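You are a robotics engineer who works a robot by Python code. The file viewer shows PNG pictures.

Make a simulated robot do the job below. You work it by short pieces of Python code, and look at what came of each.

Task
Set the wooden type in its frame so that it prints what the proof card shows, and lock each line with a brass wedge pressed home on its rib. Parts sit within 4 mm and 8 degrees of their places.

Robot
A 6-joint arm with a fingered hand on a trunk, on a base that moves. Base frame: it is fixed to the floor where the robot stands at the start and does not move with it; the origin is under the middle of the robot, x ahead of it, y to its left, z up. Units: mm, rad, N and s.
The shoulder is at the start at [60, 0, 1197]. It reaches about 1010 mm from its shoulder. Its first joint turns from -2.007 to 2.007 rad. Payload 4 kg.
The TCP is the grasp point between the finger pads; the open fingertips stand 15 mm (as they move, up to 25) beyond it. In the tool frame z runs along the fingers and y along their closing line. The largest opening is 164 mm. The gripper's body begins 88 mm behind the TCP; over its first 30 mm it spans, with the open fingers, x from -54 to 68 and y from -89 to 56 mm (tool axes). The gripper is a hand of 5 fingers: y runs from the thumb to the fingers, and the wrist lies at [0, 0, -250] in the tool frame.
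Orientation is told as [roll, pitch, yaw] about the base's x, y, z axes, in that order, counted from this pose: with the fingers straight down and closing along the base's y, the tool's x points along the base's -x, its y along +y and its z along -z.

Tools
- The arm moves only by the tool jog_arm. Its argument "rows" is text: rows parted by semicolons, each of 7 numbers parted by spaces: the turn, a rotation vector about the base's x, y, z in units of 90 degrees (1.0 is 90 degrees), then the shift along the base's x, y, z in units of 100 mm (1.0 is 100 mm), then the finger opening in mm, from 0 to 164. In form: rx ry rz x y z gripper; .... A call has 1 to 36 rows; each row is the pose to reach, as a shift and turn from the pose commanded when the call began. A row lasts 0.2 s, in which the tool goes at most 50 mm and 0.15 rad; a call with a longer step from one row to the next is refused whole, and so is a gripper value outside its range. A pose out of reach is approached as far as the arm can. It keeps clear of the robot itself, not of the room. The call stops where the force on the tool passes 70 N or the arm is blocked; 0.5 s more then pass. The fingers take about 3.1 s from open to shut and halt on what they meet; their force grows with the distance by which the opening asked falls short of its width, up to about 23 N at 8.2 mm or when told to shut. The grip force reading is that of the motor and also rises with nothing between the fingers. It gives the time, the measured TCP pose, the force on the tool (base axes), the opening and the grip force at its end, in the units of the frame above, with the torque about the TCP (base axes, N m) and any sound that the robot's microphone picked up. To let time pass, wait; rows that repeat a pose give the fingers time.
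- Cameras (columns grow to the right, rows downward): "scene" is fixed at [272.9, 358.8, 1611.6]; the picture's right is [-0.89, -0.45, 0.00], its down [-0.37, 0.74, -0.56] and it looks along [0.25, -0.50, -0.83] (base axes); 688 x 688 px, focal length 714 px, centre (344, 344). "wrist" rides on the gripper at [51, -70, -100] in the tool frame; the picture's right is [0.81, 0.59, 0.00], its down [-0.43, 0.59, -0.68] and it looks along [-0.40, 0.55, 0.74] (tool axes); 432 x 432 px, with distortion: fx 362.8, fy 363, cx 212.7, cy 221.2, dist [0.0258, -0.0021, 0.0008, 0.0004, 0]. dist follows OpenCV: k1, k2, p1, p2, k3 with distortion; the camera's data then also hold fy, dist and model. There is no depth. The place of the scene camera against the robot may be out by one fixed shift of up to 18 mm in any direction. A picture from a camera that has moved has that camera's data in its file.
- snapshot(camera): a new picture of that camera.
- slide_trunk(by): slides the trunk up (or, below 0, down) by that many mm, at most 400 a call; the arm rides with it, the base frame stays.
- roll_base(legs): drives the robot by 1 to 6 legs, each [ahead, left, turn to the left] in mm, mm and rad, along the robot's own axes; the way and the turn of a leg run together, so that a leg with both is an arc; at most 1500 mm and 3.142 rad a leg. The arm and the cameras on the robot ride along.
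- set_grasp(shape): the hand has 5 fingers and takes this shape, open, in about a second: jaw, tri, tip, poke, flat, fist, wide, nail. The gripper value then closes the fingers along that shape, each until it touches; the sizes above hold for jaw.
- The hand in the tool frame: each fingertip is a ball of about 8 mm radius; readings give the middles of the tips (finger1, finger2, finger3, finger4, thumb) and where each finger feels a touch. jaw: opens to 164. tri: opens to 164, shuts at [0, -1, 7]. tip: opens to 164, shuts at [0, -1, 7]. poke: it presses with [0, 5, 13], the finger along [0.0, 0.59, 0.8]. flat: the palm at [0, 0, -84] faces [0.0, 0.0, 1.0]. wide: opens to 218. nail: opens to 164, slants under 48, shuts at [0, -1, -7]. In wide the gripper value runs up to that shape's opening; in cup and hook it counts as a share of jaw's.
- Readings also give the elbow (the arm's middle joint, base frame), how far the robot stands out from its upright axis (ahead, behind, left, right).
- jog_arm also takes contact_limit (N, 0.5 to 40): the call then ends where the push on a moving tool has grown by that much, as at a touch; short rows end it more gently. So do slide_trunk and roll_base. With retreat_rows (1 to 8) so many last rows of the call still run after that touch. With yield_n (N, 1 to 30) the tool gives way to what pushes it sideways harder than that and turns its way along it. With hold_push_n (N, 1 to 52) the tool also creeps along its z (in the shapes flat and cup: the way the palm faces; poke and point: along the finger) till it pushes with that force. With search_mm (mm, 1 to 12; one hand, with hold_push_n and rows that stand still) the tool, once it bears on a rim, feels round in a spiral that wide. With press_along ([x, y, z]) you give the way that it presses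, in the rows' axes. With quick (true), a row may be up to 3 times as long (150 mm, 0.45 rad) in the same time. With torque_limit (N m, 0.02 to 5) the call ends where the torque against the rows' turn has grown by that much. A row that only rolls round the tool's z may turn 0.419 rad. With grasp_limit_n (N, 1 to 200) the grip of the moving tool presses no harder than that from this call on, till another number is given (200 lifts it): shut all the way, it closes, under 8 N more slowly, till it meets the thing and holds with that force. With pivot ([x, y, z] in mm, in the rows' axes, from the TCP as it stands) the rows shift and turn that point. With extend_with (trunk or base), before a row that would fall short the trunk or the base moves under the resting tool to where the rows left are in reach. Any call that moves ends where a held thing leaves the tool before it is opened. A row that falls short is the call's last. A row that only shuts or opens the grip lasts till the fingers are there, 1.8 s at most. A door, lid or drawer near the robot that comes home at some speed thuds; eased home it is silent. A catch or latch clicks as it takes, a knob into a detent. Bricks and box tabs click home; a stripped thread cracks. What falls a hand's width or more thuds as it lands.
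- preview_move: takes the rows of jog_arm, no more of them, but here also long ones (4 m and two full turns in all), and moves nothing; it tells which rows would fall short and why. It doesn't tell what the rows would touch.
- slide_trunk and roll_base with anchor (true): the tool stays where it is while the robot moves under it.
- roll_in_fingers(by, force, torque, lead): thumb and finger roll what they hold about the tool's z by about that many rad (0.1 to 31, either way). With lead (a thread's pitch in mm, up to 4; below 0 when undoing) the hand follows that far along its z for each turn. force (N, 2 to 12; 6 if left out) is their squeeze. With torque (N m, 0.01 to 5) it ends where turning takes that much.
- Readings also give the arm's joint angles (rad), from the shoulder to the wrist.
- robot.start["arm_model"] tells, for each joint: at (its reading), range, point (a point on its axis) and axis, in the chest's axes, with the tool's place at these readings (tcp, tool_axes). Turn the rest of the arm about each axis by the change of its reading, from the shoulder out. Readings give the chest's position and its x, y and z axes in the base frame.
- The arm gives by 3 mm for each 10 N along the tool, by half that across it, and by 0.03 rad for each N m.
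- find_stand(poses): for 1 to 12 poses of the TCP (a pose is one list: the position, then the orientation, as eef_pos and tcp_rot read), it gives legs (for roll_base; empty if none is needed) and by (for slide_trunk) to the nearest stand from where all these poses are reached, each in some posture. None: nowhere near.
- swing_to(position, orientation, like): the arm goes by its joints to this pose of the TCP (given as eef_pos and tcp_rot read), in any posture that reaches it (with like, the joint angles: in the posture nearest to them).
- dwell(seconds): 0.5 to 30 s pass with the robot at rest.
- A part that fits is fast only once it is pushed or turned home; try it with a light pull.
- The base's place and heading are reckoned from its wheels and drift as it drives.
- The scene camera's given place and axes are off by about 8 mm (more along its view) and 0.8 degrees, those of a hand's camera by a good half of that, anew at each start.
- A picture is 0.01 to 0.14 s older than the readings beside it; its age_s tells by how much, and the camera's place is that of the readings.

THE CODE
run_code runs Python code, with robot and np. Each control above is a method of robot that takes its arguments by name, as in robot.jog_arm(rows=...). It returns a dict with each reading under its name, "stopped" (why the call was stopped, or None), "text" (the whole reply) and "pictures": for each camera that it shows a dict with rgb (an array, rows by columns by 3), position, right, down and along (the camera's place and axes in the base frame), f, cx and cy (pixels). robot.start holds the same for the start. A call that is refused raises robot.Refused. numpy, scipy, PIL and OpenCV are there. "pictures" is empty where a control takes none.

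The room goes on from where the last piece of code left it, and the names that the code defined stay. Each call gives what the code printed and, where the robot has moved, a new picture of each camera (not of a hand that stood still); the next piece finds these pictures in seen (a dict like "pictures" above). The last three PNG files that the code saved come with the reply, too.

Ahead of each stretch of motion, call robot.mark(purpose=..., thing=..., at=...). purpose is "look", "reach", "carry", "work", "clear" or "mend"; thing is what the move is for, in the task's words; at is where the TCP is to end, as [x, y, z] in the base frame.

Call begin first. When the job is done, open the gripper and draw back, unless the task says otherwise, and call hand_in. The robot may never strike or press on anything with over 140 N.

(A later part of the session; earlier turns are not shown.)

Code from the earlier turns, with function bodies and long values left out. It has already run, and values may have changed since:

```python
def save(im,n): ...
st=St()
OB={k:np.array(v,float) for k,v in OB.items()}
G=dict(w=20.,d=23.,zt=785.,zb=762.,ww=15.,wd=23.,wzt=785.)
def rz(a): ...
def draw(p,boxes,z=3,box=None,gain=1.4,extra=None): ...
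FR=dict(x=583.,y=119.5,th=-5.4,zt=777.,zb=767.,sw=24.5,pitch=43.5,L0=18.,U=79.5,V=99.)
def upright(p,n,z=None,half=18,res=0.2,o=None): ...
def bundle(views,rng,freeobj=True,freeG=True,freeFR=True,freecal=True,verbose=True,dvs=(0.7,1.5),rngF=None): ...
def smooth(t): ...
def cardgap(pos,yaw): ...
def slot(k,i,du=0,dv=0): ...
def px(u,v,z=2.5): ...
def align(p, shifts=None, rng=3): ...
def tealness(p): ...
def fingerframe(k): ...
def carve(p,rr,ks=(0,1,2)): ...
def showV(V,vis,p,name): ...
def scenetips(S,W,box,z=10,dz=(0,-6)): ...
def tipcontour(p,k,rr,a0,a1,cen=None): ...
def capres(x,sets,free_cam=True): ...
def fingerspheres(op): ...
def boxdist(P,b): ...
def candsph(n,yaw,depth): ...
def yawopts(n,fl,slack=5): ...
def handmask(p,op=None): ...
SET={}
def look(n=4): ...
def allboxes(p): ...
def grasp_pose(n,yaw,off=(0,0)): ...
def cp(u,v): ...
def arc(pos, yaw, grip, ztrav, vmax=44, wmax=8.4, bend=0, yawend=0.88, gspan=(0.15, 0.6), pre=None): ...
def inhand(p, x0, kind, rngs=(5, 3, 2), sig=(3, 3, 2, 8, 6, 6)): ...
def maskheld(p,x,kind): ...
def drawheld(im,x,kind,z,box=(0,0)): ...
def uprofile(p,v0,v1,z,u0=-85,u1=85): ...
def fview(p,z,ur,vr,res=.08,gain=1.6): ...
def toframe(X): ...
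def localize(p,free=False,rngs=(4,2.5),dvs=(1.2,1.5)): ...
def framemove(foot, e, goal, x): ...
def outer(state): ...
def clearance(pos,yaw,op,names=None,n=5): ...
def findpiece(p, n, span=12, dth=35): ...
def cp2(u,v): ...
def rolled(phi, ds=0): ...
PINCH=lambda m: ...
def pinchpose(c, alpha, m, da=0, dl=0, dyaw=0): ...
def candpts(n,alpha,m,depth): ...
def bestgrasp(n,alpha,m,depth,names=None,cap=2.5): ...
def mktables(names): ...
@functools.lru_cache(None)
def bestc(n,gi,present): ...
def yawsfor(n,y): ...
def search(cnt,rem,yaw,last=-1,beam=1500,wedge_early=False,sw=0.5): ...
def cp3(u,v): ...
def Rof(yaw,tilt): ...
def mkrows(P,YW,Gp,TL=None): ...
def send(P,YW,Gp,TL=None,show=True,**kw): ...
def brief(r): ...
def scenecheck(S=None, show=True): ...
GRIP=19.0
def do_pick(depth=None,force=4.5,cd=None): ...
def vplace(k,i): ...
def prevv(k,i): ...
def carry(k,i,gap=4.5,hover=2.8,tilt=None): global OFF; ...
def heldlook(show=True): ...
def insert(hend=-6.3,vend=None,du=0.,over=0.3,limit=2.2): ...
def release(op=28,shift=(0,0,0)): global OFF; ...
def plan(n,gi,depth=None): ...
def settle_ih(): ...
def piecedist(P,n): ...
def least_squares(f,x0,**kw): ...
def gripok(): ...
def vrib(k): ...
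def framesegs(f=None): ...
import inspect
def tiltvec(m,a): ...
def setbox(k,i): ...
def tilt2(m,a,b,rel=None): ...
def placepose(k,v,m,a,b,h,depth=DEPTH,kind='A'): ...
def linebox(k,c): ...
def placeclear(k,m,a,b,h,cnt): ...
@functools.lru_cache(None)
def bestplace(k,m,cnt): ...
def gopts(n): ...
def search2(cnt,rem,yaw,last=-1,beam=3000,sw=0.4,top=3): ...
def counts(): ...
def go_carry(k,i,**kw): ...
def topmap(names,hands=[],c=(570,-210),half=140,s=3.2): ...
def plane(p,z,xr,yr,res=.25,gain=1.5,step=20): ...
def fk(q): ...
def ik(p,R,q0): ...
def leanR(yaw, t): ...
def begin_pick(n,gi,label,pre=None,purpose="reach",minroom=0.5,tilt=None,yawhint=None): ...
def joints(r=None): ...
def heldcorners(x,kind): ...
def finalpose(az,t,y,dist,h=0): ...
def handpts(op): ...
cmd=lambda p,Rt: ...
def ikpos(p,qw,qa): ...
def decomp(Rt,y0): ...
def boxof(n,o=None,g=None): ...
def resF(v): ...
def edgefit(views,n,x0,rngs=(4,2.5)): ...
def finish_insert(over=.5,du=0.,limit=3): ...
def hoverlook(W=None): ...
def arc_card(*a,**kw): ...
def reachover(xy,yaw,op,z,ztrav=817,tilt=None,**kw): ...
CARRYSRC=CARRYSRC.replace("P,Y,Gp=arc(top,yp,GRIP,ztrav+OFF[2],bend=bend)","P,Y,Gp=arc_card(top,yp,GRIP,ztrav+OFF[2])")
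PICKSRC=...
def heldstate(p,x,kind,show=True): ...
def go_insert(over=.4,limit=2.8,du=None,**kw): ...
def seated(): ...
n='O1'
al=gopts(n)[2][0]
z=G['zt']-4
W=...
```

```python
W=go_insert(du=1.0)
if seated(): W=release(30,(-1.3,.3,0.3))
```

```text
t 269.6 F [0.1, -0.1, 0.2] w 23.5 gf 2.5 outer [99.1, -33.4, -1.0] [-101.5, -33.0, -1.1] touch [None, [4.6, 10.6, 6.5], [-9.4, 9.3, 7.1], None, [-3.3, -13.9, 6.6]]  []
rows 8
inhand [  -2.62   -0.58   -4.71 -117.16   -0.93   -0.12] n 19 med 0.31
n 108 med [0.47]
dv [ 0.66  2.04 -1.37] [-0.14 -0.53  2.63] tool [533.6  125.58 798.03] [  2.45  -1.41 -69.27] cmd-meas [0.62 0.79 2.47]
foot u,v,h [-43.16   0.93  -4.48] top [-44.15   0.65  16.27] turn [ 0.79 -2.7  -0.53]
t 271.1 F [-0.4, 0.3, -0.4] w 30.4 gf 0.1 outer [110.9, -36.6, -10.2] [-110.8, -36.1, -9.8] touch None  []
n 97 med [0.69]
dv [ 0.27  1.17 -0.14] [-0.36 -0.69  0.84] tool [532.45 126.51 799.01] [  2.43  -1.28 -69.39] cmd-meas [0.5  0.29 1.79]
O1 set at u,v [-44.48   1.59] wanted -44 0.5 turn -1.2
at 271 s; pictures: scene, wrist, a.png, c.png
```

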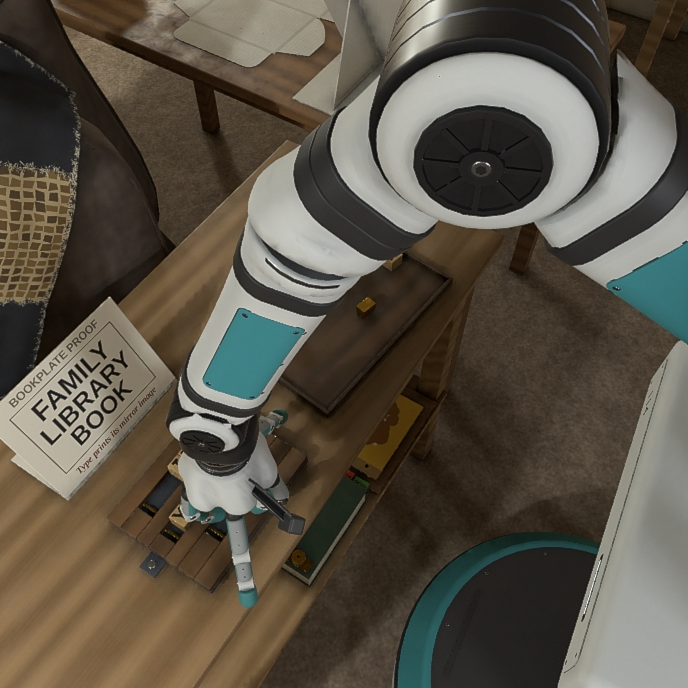

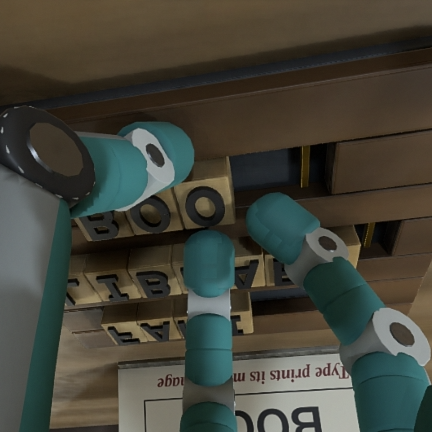

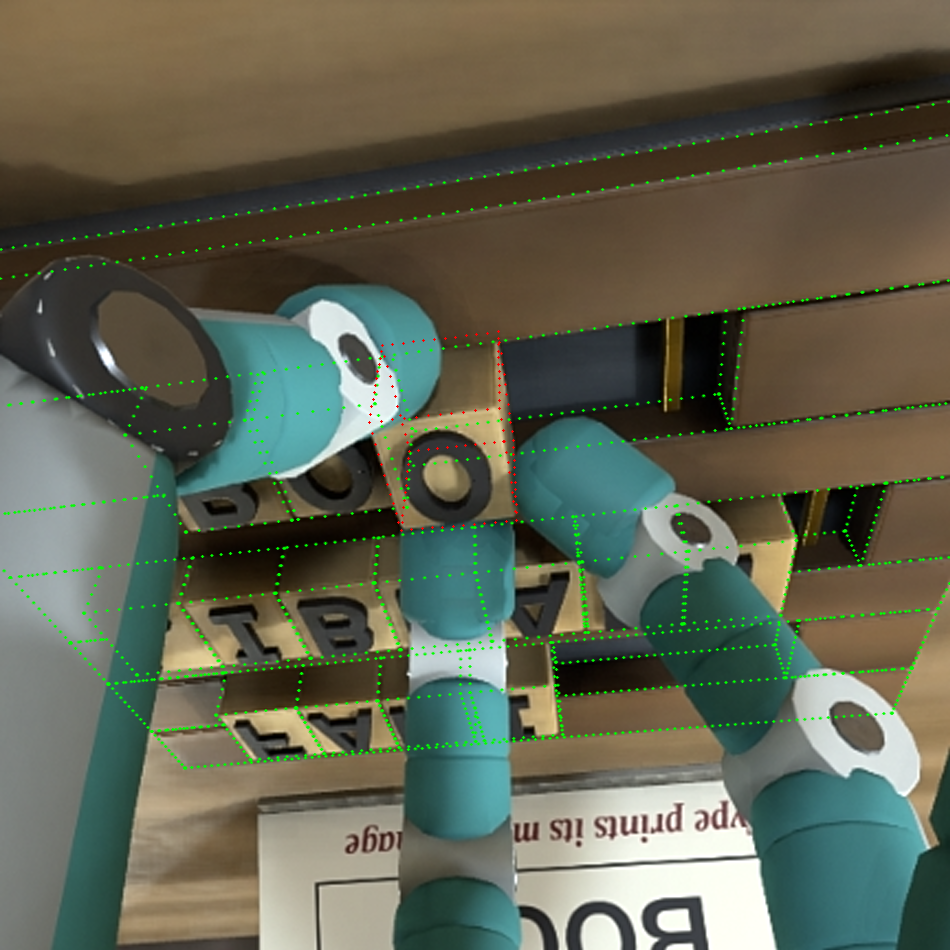

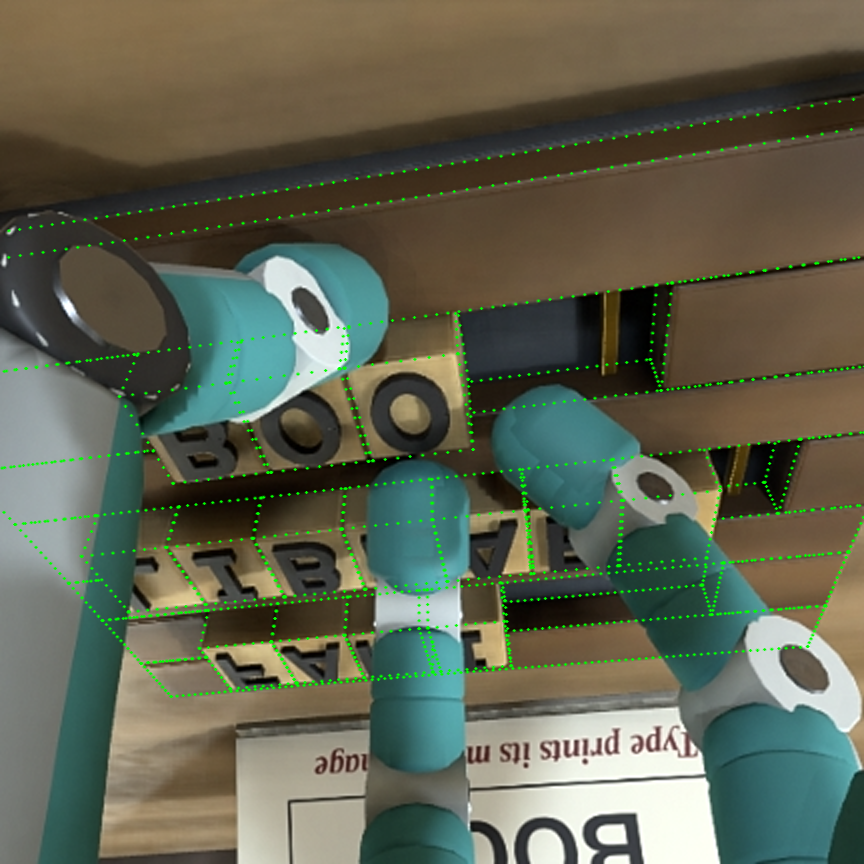

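```python
rem=[n for n in OB if n not in SET]; TB=mktables(rem); bestc.cache_clear()
res=search2(counts(),rem,st.yaw,2,top=3,sw=0)
for b in res[:2]:
    print(round(b[0],1))
    for s in b[5]: print(s)
for n in rem:
    for gi in range(len(gopts(n))): plan(n,gi)
```

```text
12.2
('L1', 0, 4, 1, -119, 66, 2.0, 9.0, 9.0, (3.0, -3.0, -4.0, 33.0), (5, 3, -5), (0.3, 0.8, 3.8, 14.5))
('Y2', 0, 5, 0, 1, -78, 2.3, 9.0, 9.0, (0.0, 0.0, 0.0, 29.0), (5, 5, -3), (0.6, 0.9, 4.7, 20.9))
('K', 2, 3, 1, -114, 66, 2.6, 7.7, 2.0, (0.0, 0.0, 8.0, 31.0), (0, -5, -4), (0.0, 1.6, 16.4, 9.6))
('W1', 0, 6, 1, 54, 66, 2.1, 9.0, 9.0, (0.0, 0.0, 0.0, 29.0), (5, 3, -4), (0.7, 1.5, 3.3, 15.2))
('W3', 2, 4, 2, -2, -78, 2.1, 9.0, 9.0, (0.0, 0.0, 0.0, 29.0), (3, -3, -4), (0.7, 2.0, 2.2, 14.1))
('W2', 1, 7, 0, -30, -78, 2.1, 9.0, 9.0, (0.0, 0.0, 0.0, 29.0), (5, -3, -4), (0.7, 1.5, 3.3, 15.2))
12.2
('L1', 0, 4, 1, -119, 66, 2.0, 9.0, 9.0, (3.0, -3.0, -4.0, 33.0), (5, 3, -5), (0.3, 0.8, 3.8, 14.5))
('Y2', 0, 5, 0, 1, -78, 2.3, 9.0, 9.0, (0.0, 0.0, 0.0, 29.0), (5, 5, -3), (0.6, 0.9, 4.7, 20.9))
('K', 2, 3, 1, -114, 66, 2.6, 7.7, 2.0, (0.0, 0.0, 8.0, 31.0), (0, -5, -4), (0.0, 1.6, 16.4, 9.6))
('W1', 0, 6, 1, 54, 66, 2.1, 9.0, 9.0, (0.0, 0.0, 0.0, 29.0), (5, 3, -4), (0.7, 1.5, 3.3, 15.2))
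('W3', 1, 7, 2, -2, -78, 2.1, 9.0, 9.0, (0.0, 0.0, 0.0, 29.0), (5, -3, -4), (0.7, 1.5, 3.3, 15.2))
('W2', 2, 4, 0, -30, -78, 2.1, 9.0, 9.0, (0.0, 0.0, 0.0, 29.0), (3, -3, -4), (0.7, 2.0, 2.2, 14.1))
W1 0 (array([ 0.,  0.,  0., 31.]), np.float64(3.0), np.float64(32.0), np.float64(31.3)) [-90.] ([(3.0, 'W1'), (25.7, 'K'), (121.5, 'W3')], [(32.1, 'F'), (42.4, 'L2')], [(31.4, 'K'), (45.2, 'F')])
W1 1 (array([ 0.,  0.,  0., 31.]), np.float64(3.0), np.float64(47.4), np.float64(32.0)) [54.] ([(3.0, 'W1'), (25.6, 'K'), (107.9, 'F')], [(47.5, 'L1'), (47.7, 'K')], [(32.0, 'K'), (61.2, 'L1')])
W1 2 (array([ 1., -3., -4., 29.]), np.float64(2.5), np.float64(63.5), np.float64(67.1)) [] ([(2.6, 'K'), (2.8, 'W1'), (104.2, 'W3')], [(63.6, 'L1'), (78.2, 'F')], [(67.2, 'K'), (70.6, 'L1')])
W1 3 (array([ 0.,  0.,  0., 31.]), np.float64(3.0), np.float64(24.0), np.float64(23.2)) [-126.] ([(3.0, 'W1'), (27.0, 'K'), (118.0, 'L1')], [(24.1, 'W3'), (40.4, 'K')], [(23.2, 'K'), (36.7, 'W3')])
K 0 (array([ 0.,  0.,  0., 31.]), np.float64(3.2), np.float64(21.3), np.float64(22.7)) [-266.] ([(3.2, 'K'), (25.0, 'W1'), (43.6, 'W3')], [(21.3, 'L1'), (51.0, 'W1')], [(22.7, 'L1'), (35.5, 'W1')])
K 1 (array([ 0.,  0.,  8., 31.]), np.float64(2.6), np.float64(7.7), np.float64(2.0)) [-114.] ([(2.6, 'K'), (20.5, 'W1'), (69.2, 'W3')], [(7.7, 'W3'), (53.7, 'W2')], [(2.0, 'W3'), (43.7, 'W1')])
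L1 0 (array([-2., -3., -4., 33.]), np.float64(1.9), np.float64(15.6), np.float64(19.8)) [-263.] ([(1.9, 'L1'), (2.2, 'W2'), (36.6, 'Y2')], [(15.6, 'K'), (45.3, 'W1')], [(19.8, 'K'), (59.1, 'W1')])
L1 1 (array([ 0., -3., -8., 31.]), np.float64(2.7), np.float64(19.3), np.float64(5.0)) [-123.] ([(2.7, 'W2'), (3.4, 'L1'), (51.7, 'Y2')], [(19.3, 'K'), (20.5, 'Y2')], [(5.0, 'Y2'), (22.4, 'K')])
W2 0 (array([-1. ,  4. , 12. , 27.5]), np.float64(0.0), np.float64(65.2), np.float64(48.6)) [-18.] ([(0.2, 'L1'), (0.3, 'W2'), (8.0, 'Y2')], [(65.3, 'Y2'), (66.1, 'L1')], [(48.7, 'Y2'), (50.4, 'L1')])
W2 1 (array([ 2.,  4., 12., 26.]), np.float64(0.1), np.float64(21.8), np.float64(6.7)) [-234.] ([(0.1, 'W2'), (0.5, 'L1'), (8.1, 'Y2')], [(21.9, 'W3'), (57.4, 'K')], [(6.8, 'W3'), (50.0, 'L1')])
W2 2 (array([ 0.,  0., 12., 31.]), np.float64(2.6), np.float64(18.4), np.float64(6.9)) [-198.] ([(2.6, 'L1'), (3.1, 'W2'), (4.1, 'Y2')], [(18.6, 'W3'), (65.8, 'L1')], [(6.9, 'W3'), (48.5, 'L1')])
W2 3 (array([-2.,  2.,  8., 33.]), np.float64(0.6), np.float64(15.2), np.float64(3.9)) [-58.] ([(0.6, 'L1'), (1.3, 'W2'), (1.9, 'Y2')], [(15.3, 'W3'), (78.3, 'Y2')], [(4.0, 'W3'), (63.2, 'Y2')])
W3 0 (array([ 0.,  0.,  0., 31.]), np.float64(3.0), np.float64(25.4), np.float64(18.9)) [-182.] ([(3.0, 'W3'), (33.6, 'W2'), (47.7, 'L1')], [(25.5, 'K'), (57.1, 'W1')], [(19.0, 'K'), (64.5, 'W1')])
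W3 1 (array([ 0.,  4.,  0., 31.]), np.float64(3.0), np.float64(17.7), np.float64(-0.6)) [-38.] ([(3.0, 'W3'), (47.8, 'Y2'), (51.0, 'K')], [(17.9, 'W2'), (19.3, 'L1')], [(-0.5, 'W2'), (7.2, 'L1')])
W3 2 (array([ 0.,  0.,  0., 31.]), np.float64(3.0), np.float64(13.8), np.float64(13.4)) [-2.] ([(3.0, 'W3'), (43.6, 'Y2'), (52.3, 'K')], [(14.0, 'L1'), (44.6, 'W2')], [(13.5, 'L1'), (35.6, 'W2')])
W3 3 (array([ 0.,  0.,  0., 31.]), np.float64(3.0), np.float64(15.1), np.float64(14.9)) [-218.] ([(3.0, 'W3'), (45.0, 'Y2'), (51.1, 'K')], [(15.3, 'L1'), (45.9, 'W2')], [(15.0, 'L1'), (36.9, 'W2')])
Y2 0 (array([ 0.,  0.,  0., 31.]), np.float64(3.2), np.float64(52.5), np.float64(45.6)) [1.] ([(3.2, 'Y2'), (10.7, 'W2'), (46.5, 'L1')], [(52.5, 'L1'), (67.2, 'W2')], [(45.6, 'L1'), (52.3, 'W2')])
Y2 1 (array([ 0.,  0.,  0., 31.]), np.float64(3.2), np.float64(50.3), np.float64(40.8)) [-215.] ([(3.2, 'Y2'), (10.6, 'W2'), (46.2, 'L1')], [(50.3, 'W3'), (51.1, 'L1')], [(40.8, 'W3'), (44.1, 'L1')])
at 271 s; pictures: none, as the robot has not moved
```

```python
W=begin_pick('L1',1,'wooden type L'); save(upright(W,'L1'),'b.png')
```

```text
L1 plan (array([ 0., -3., -8., 31.]), np.float64(2.7), np.float64(19.3), np.float64(5.0)) yaw -123
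rows 16 card 90
t 275.3 F [-0.8, -0.2, 0.2] w 30.9 gf 0.0 outer [113.0, -35.5, -11.2] [-113.2, -36.1, -11.2] touch None  []
n 13 med [0.23]
dv [0.35 0.83 1.01] [ 0.1  -0.19  0.05] tool [ 611.47 -288.98  810.45] [   0.09   -0.03 -122.73] cmd-meas [1.47 1.24 1.58]
L1 shift [-0.41 -0.83 -0.44]
at 275 s; pictures: scene, wrist, a.png, b.png
```

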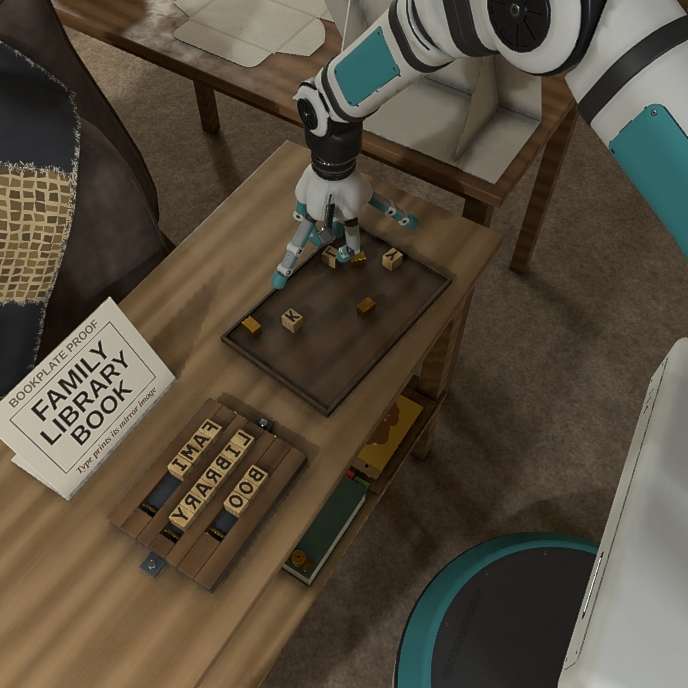

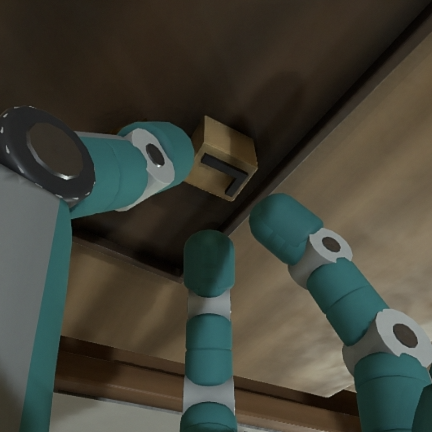

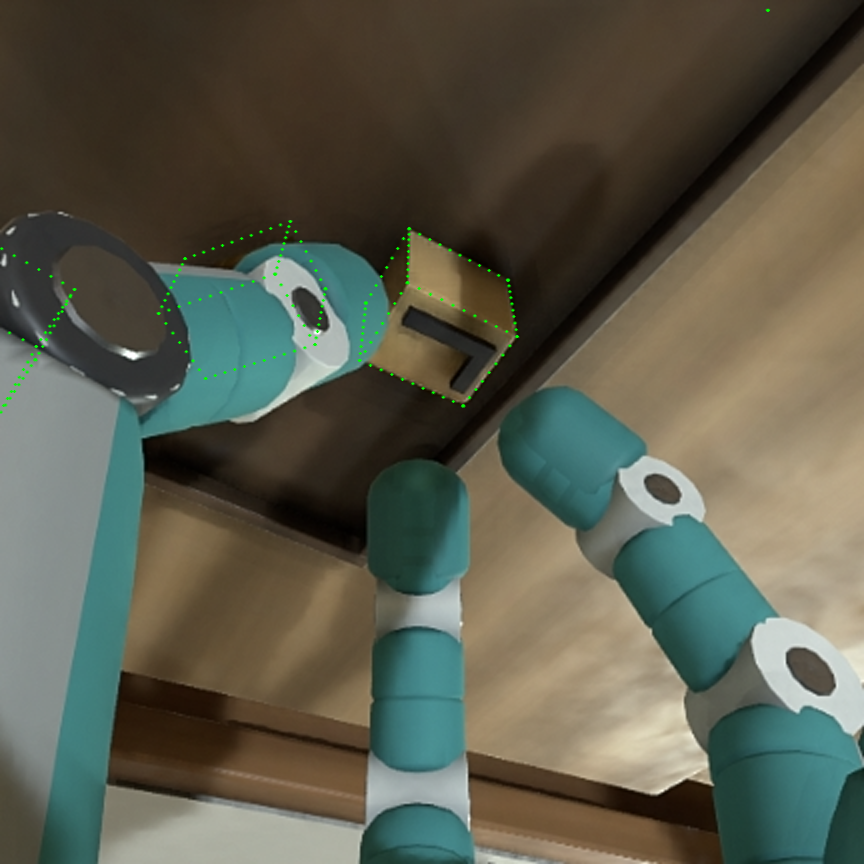

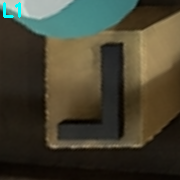

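```python
CARRYSRC=CARRYSRC.replace("arc_card(top,yp,GRIP,ztrav+OFF[2])","arc_card(top,yp,GRIP,ztrav+OFF[2],yawend=.95 if abs(yp-st.yaw)>150 else .88)"); exec(CARRYSRC)
def softloc(W,dv,rngs=(3,2)):
    W['dv']=dv.copy()
    try: localize(W,False,rngs)
    except Exception as e: W['dv']=dv.copy(); print('nothing to fix the view by')
PICKSRC=PICKSRC.replace("HELD[0]=n; W=look(3); st.W=W","HELD[0]=n; dv0=st.W['dv'].copy(); W=look(3); st.W=W").replace("localize(W,False,(3,2))","softloc(W,dv0)"); exec(PICKSRC)
W=do_pick()
if W is not None and gripok():
    settle_ih(); W=go_carry(0,4)
```

```text
descend (np.float64(0.5), np.float64(-3.0), np.float64(-8.0)) room 2.2
t 276.6 F [0.1, 0.2, 0.3] w 30.9 gf 0.0 outer [113.0, -35.5, -11.2] [-113.2, -36.1, -11.2] touch None  []
t 277.7 F [1.2, 0.1, -0.2] w 22.4 gf 2.3 outer [104.6, -34.3, -4.0] [-105.0, -34.2, -3.3] touch [None, [8.6, 10.0, 7.6], [-3.9, 10.9, 6.6], None, [3.5, -13.4, 6.8]]  []
inhand [  1.53   0.19  -3.14 -65.88  -0.91  -2.22] n 20 med 0.27
expected [  2.75  -0.07  -4.   -72.     0.     0.  ]
nothing to fix the view by
place (0.6749999999999999, (5, 3, -5), (0.3, 0.8, 3.8, 14.5))
rows 33 card 20
t 285.3 F [-0.4, 0.5, 0.5] w 21.6 gf 2.8 outer [99.6, -33.1, -1.9] [-99.6, -32.1, -2.2] touch [None, [8.4, 10.2, 6.9], [-4.0, 10.9, 5.9], None, [3.9, -13.7, 6.9]]  []
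inhand [  1.44  -0.03  -2.38 -64.81  -0.57  -0.74] n 21 med 0.09
n 99 med [0.48]
dv [-0.64 -0.38  0.28] [-0.73 -0.33 -0.6 ] tool [623.72 143.62 806.38] [ 0.64  5.84 59.95] cmd-meas [3.33 0.85 2.04]
foot u,v,h [41.99 27.26  1.73] top [42.8  29.29 22.39] turn [-5.59  2.32  0.91]
at 285 s; pictures: scene, wrist, a.png
```

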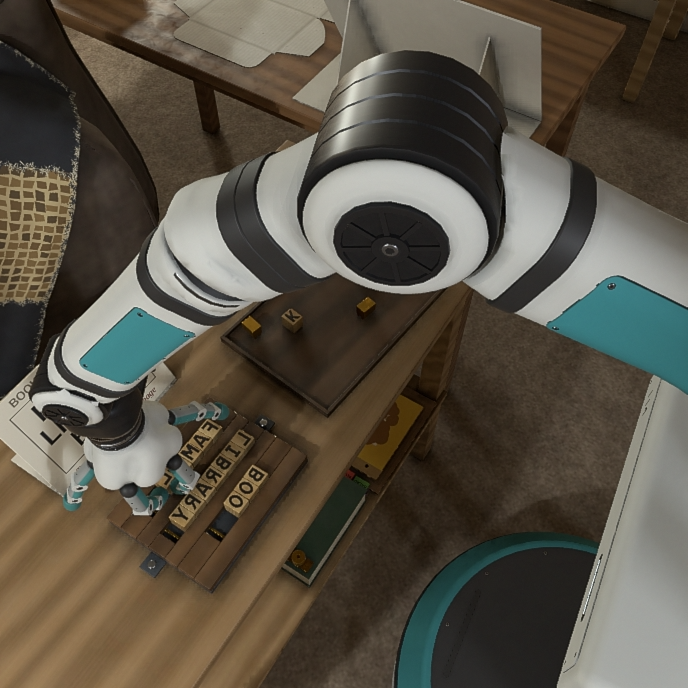

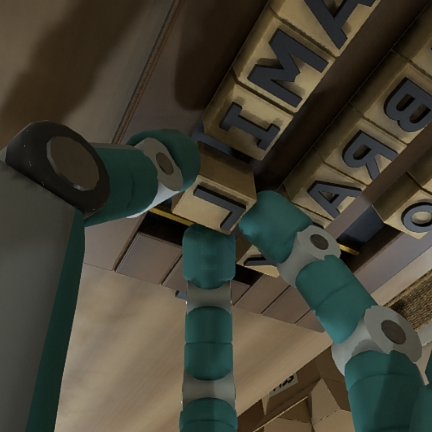

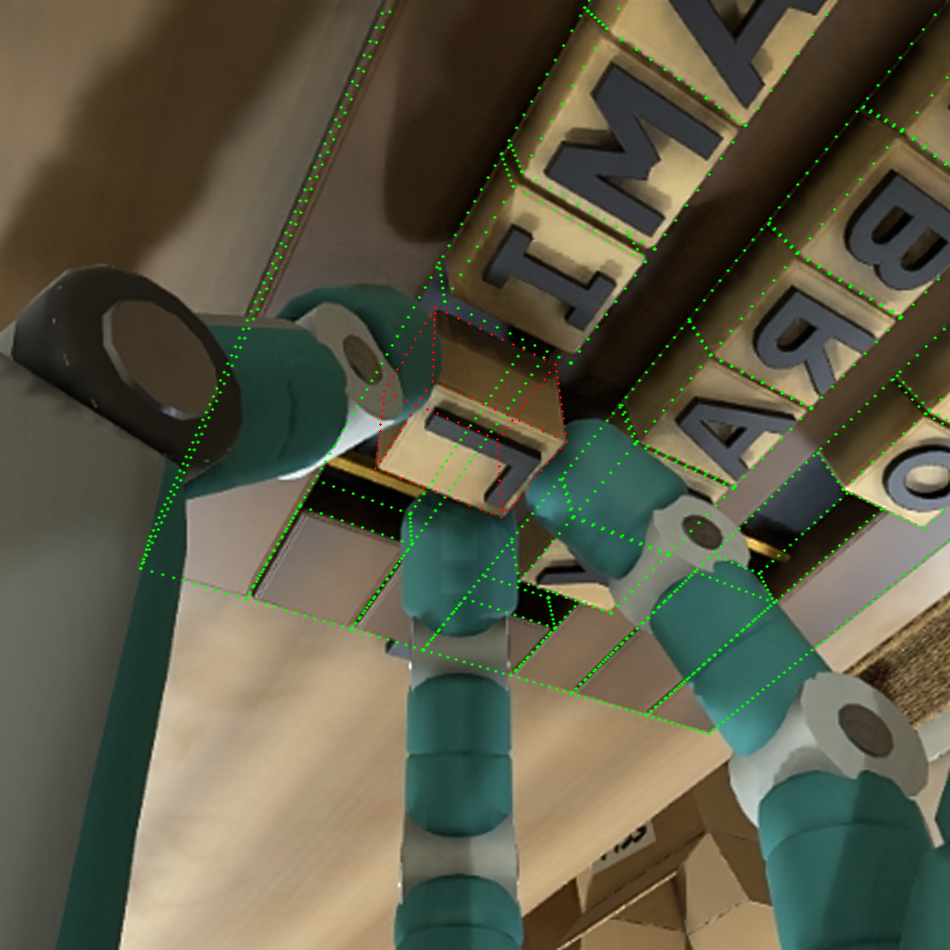

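```python
INSSRC=inspect.getsource(insert).replace("P=[tcp(v0,max(1.0,foot[2]*.6))]; hs=[0.6]; ","lean=.17*abs(e[0])+.21*abs(e[1]); P=[tcp(v0,max(1.0+lean,foot[2]*.6))]; hs=[0.4+lean*.7]; "); exec(INSSRC)
W=go_insert(du=-.6,over=.5)
if seated(): W=release(30.5,(1.3,.3,0.3))
```

```text
t 287.4 F [-2.3, 0.3, 1.7] w 22.3 gf 4.3 outer [98.1, -32.1, 0.7] [-97.7, -31.9, -0.7] touch [None, [8.6, 10.4, 6.7], [-3.9, 11.6, 6.1], None, [2.9, -12.4, 6.0]] STOP stopped in row 8: the force on the tool changed by as much as was aske []
rows 10
inhand [  1.5    1.51  -2.59 -63.26   2.52  -1.47] n 21 med 0.31
n 92 med [0.47]
dv [0.31 0.42 0.65] [-0.28 -0.37 -1.3 ] tool [625.85 140.59 800.55] [ 0.69  5.94 59.44] cmd-meas [ 0.75 -0.09 -0.65]
foot u,v,h [43.18 26.2  -3.94] top [43.8  27.12 16.8 ] turn [-2.47  1.81  1.99]
at 287 s; pictures: scene, wrist, a.png
```

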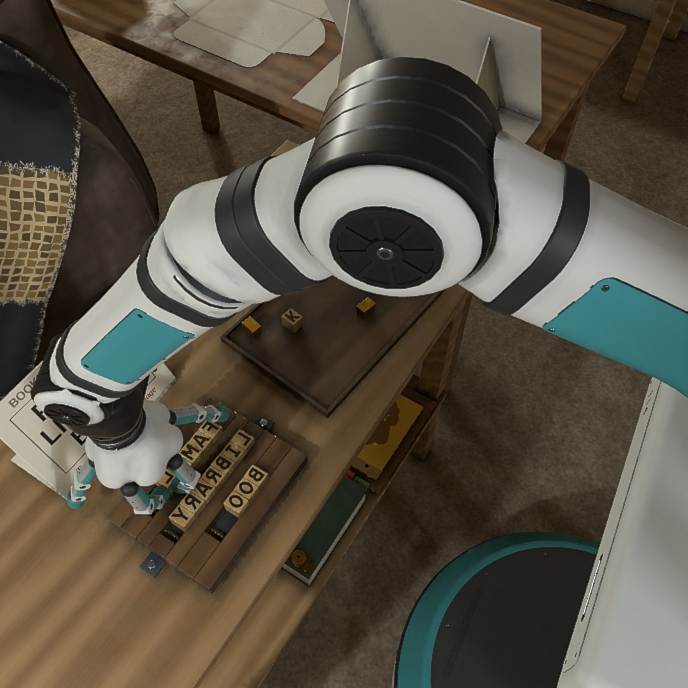

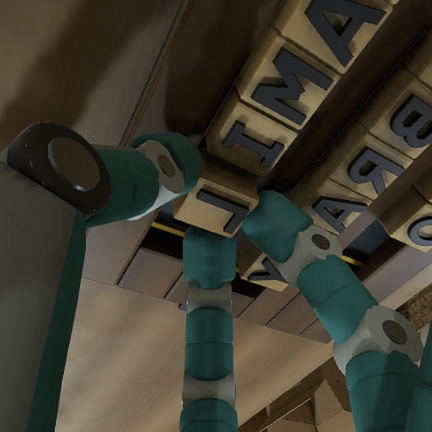

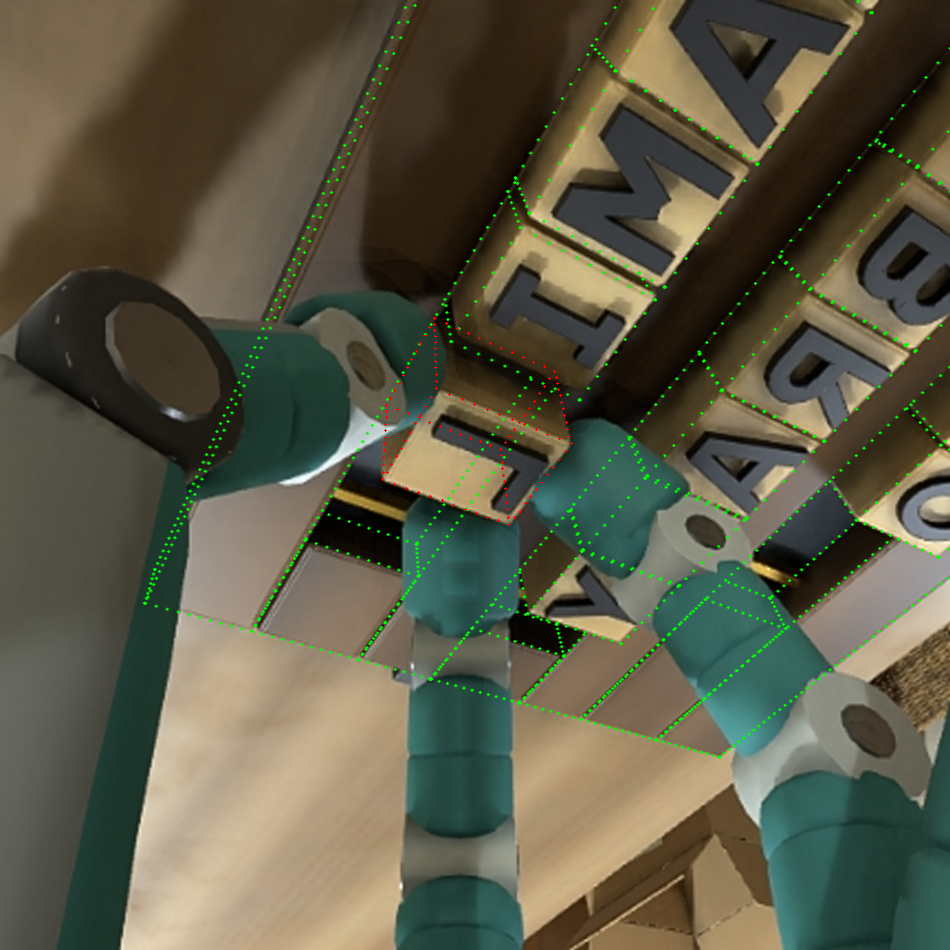

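```python
Rf_=rz(FR['th']); p0=st.pos.copy()
ds=[(-1,0,.2),(-1.6,-.5,-.3),(-1.6,-2,-.8),(-1.6,-3.6,-1),(-1.6,-5,-1),(-1.6,-6,-1)]
r=send([p0+Rf_@np.array(d) for d in ds],[st.yaw-.5]+[st.yaw-1]*5,[GRIP]*6,contact_limit=4.5); W=heldlook()
```

```text
t 289.0 F [0.3, 1.7, 0.6] w 21.8 gf 3.0 outer [98.8, -31.8, 0.2] [-98.5, -31.9, -0.2] touch [None, [9.4, 9.5, 6.2], [-4.5, 10.9, 6.9], None, [2.8, -14.4, 7.5]]  []
inhand [  1.5    0.87  -2.62 -63.48   4.03  -2.05] n 20 med 0.28
n 96 med [0.47]
dv [-0.22  0.06 -0.1 ] [-1.17 -0.38 -1.63] tool [623.94 136.04 798.67] [ 0.75  6.07 58.23] cmd-meas [ 0.46 -1.34  0.23]
foot u,v,h [42.47 21.76 -5.81] top [42.95 22.16 14.95] turn [-1.07  1.33  0.6 ]
at 289 s; pictures: scene, wrist, a.png
```

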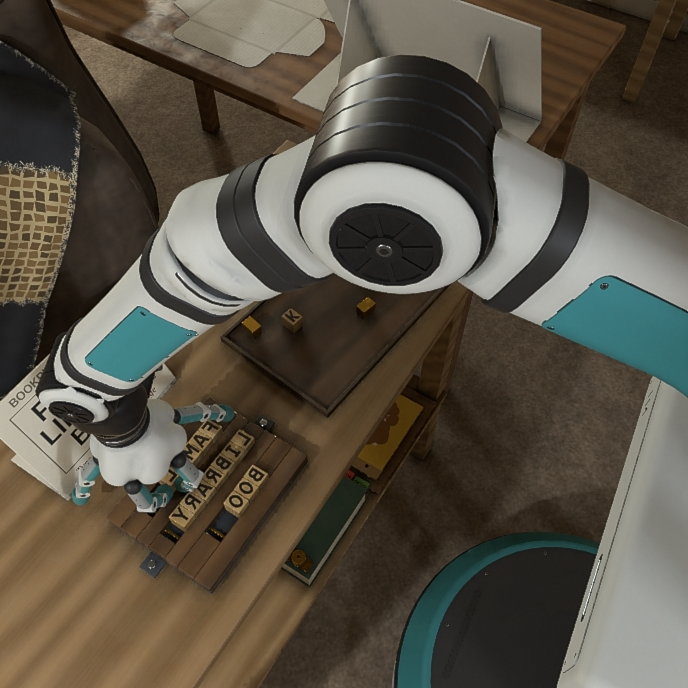

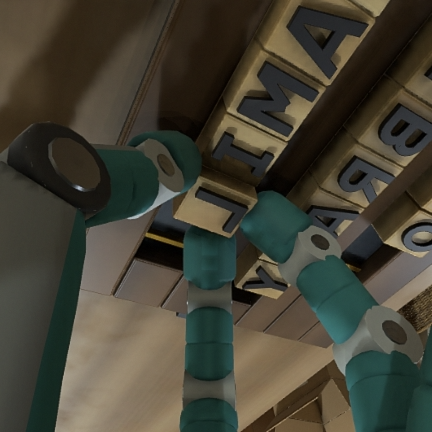

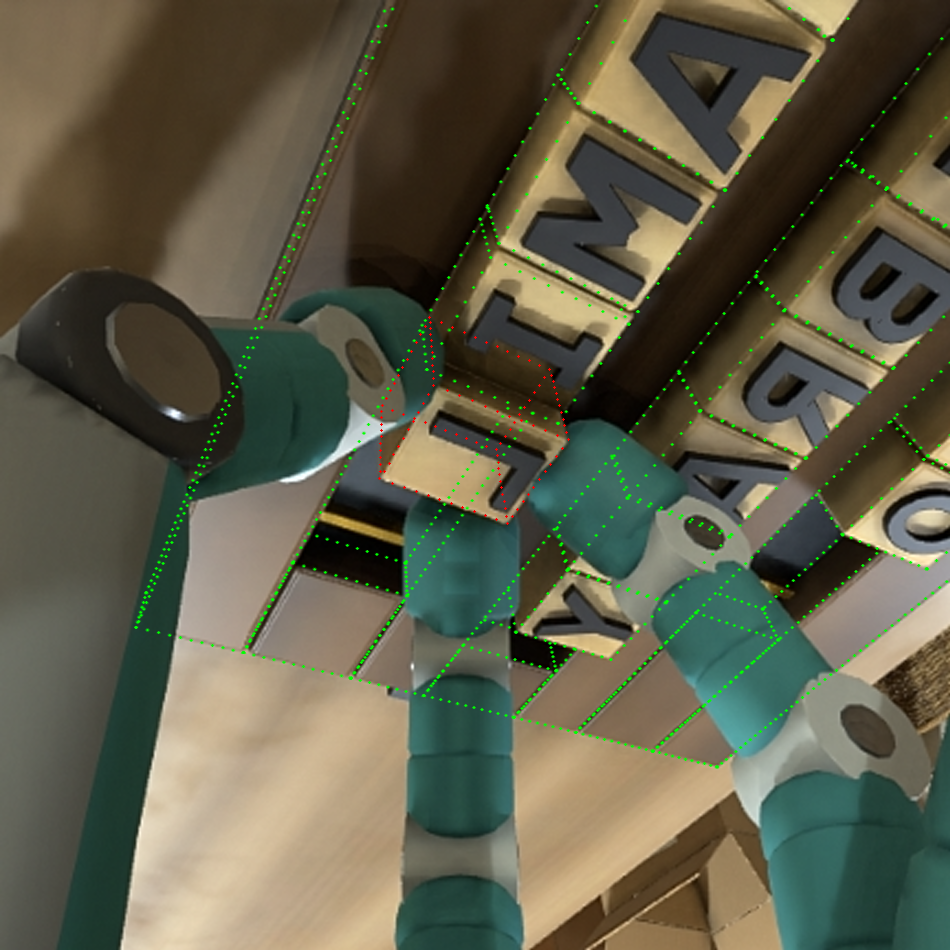

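```python
st.foot[1]=20.8
W=release(31,(1.8,.3,0.6))
```

```text
t 289.9 F [0.0, -0.3, 0.4] w 24.4 gf 0.1 outer [99.3, -31.2, -1.3] [-99.4, -33.3, -1.0] touch None  []
n 102 med [0.57]
dv [-0.31 -0.41  1.14] [-0.69 -0.49 -1.3 ] tool [625.33 134.74 798.62] [ 0.74  6.04 58.2 ] cmd-meas [0.88 0.07 0.88]
L1 set at u,v [43.71 20.55] wanted 44 20.5 turn 0.7
at 290 s; pictures: scene, wrist, c.png
```

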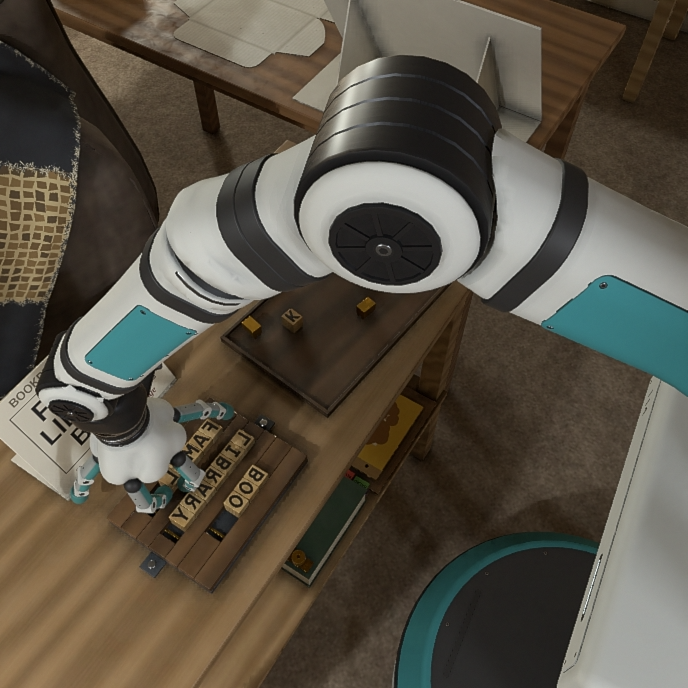

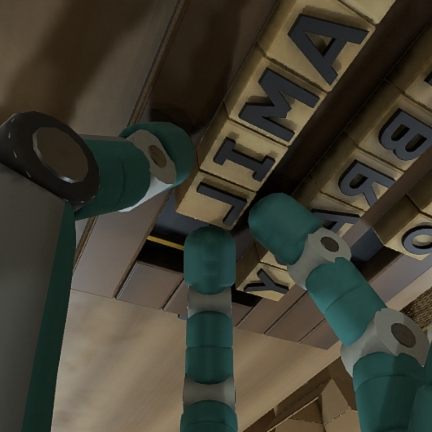

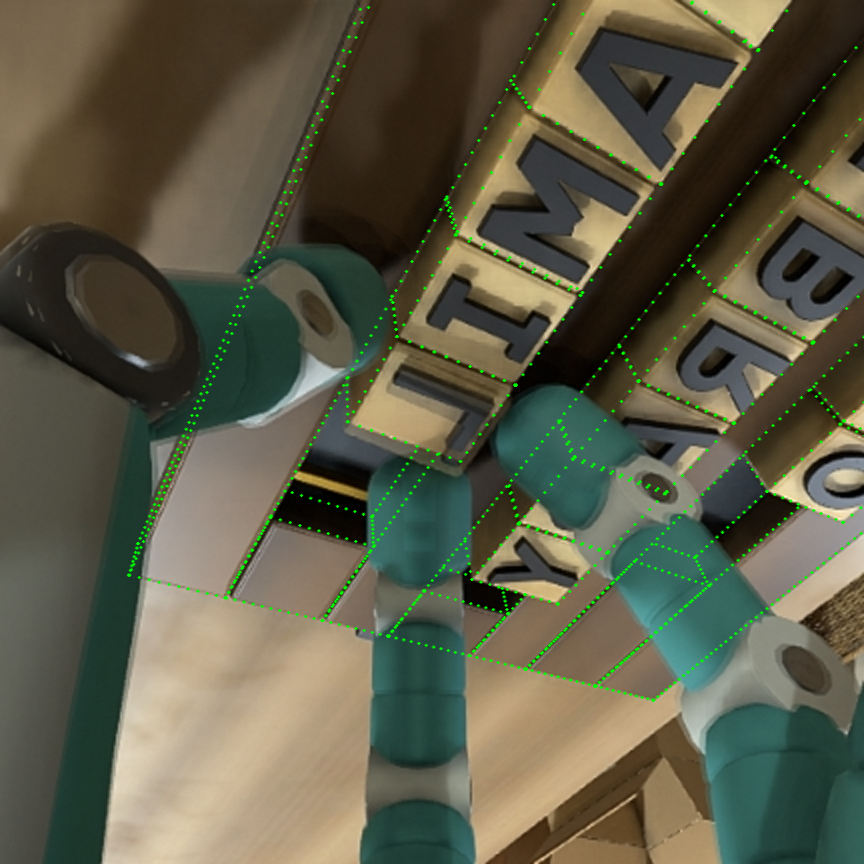

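```python
OFF=st.pos-np.array(st.last['eef_pos'])+[.2,0,-.3]; print(OFF)
W=begin_pick('Y2',0,'wooden type Y'); save(upright(W,'Y2'),'b.png')
```

```text
[ 1.02 -0.99  1.  ]
Y2 plan (array([ 0.,  0.,  0., 31.]), np.float64(3.2), np.float64(67.2), np.float64(52.3)) yaw 1
rows 17 card 22
t 294.5 F [0.0, 0.0, -0.7] w 29.9 gf 0.1 outer [113.0, -37.2, -11.8] [-113.7, -37.1, -11.0] touch None  []
n 32 med [0.23]
dv [-0.45 -0.21  1.1 ] [ 1.17 -0.26 -0.35] tool [ 525.23 -323.26  813.34] [0.12 0.01 0.73] cmd-meas [-0.94 -0.44 -1.53]
Y2 shift [-0.19 -0.31 -1.05]
at 295 s; pictures: scene, wrist, a.png, b.png
```

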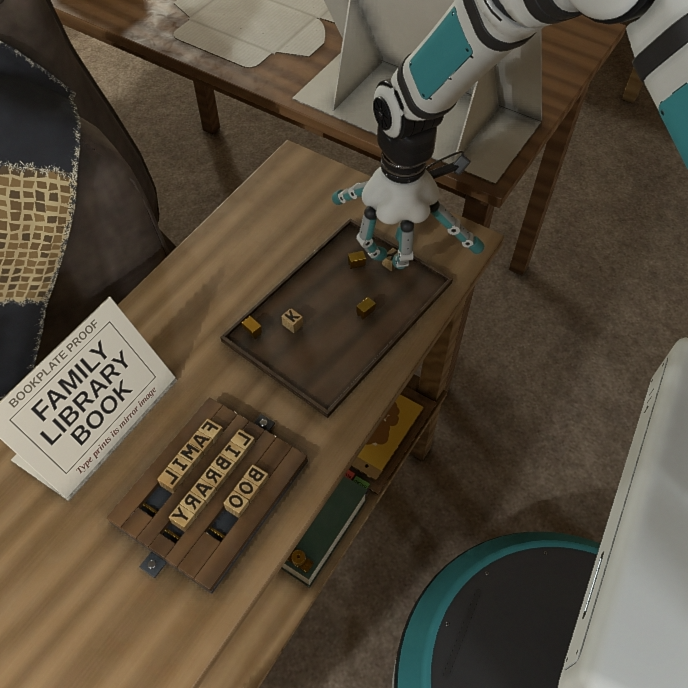

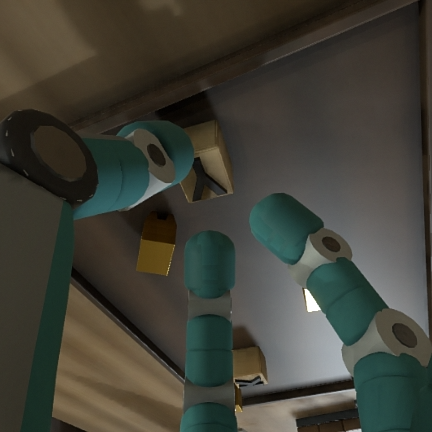

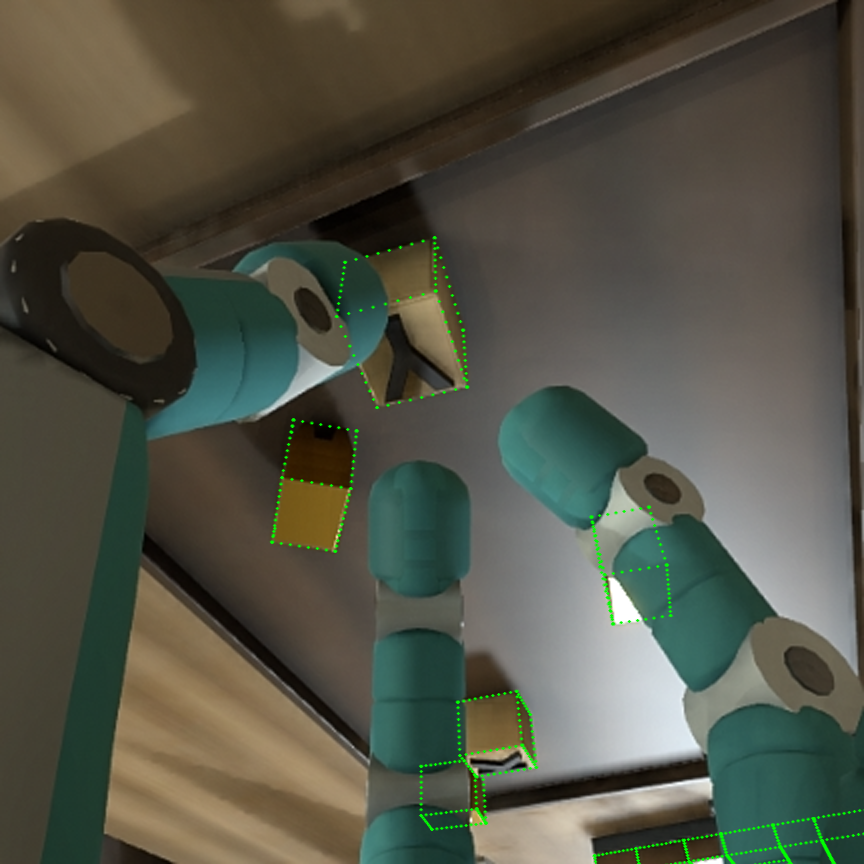

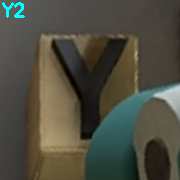

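```python
W8=look(10); W8['dv']=W['dv'].copy(); WEDGEVIEW=W8
im=draw(W8,[],12,(120,200,200,280),gain=1.0); im=(255*(im/255.)**.5).astype(np.uint8); save(im,'b.png')
print(st.pos-np.array(st.last['eef_pos']))
W=do_pick()
if W is not None and gripok():
    settle_ih(); W=go_carry(0,5)
```

```text
[-1.01 -1.    0.51]
descend (np.float64(0.0), np.float64(0.0), 0) room 2.7
t 296.2 F [0.9, 0.2, 0.1] w 30.0 gf 0.1 outer [113.0, -37.2, -11.8] [-113.7, -37.1, -11.0] touch [None, None, None, None, [4.9, -24.5, 15.4]]  []
t 297.3 F [-0.1, 0.4, 0.0] w 23.8 gf 4.3 outer [104.8, -34.5, -2.5] [-103.4, -34.0, -3.3] touch [None, None, [-9.1, 11.2, 5.5], None, [-2.5, -11.9, 5.8]]  []
inhand [-6.85 -0.02 -5.54 74.58  1.57 -2.93] n 19 med 0.27
expected [-5.6 -1.  -4.  72.   0.   0. ]
n 23 med [0.16]
dv [-0.39 -0.29 -0.93] [ 0.36 -0.76  0.65] tool [ 521.95 -322.83  787.39] [ 0.32  0.19 -0.22] cmd-meas [ 0.42 -0.29  1.2 ]
place (1.095, (5, 5, -3), (0.6, 0.9, 4.7, 20.9))
rows 22 card 64
t 302.6 F [-0.2, -0.2, 0.5] w 23.1 gf 4.7 outer [96.5, -30.6, 2.6] [-96.6, -31.4, 2.2] touch [None, None, [-9.6, 9.9, 5.8], None, [-2.4, -12.7, 6.4]]  []
inhand [-6.76 -0.59 -6.31 73.43  0.69  0.07] n 21 med 0.39
n 74 med [0.54]
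dv [-0.9  -0.66  1.59] [0.09 0.22 0.47] tool [627.14 165.52 804.09] [ -6.17  -3.47 -79.76] cmd-meas [-0.48  0.17  1.51]
foot u,v,h [44.43 44.88  3.69] top [46.25 46.45 24.32] turn [-4.42  4.97 -0.88]
at 303 s; pictures: scene, wrist, b.png, a.png
```

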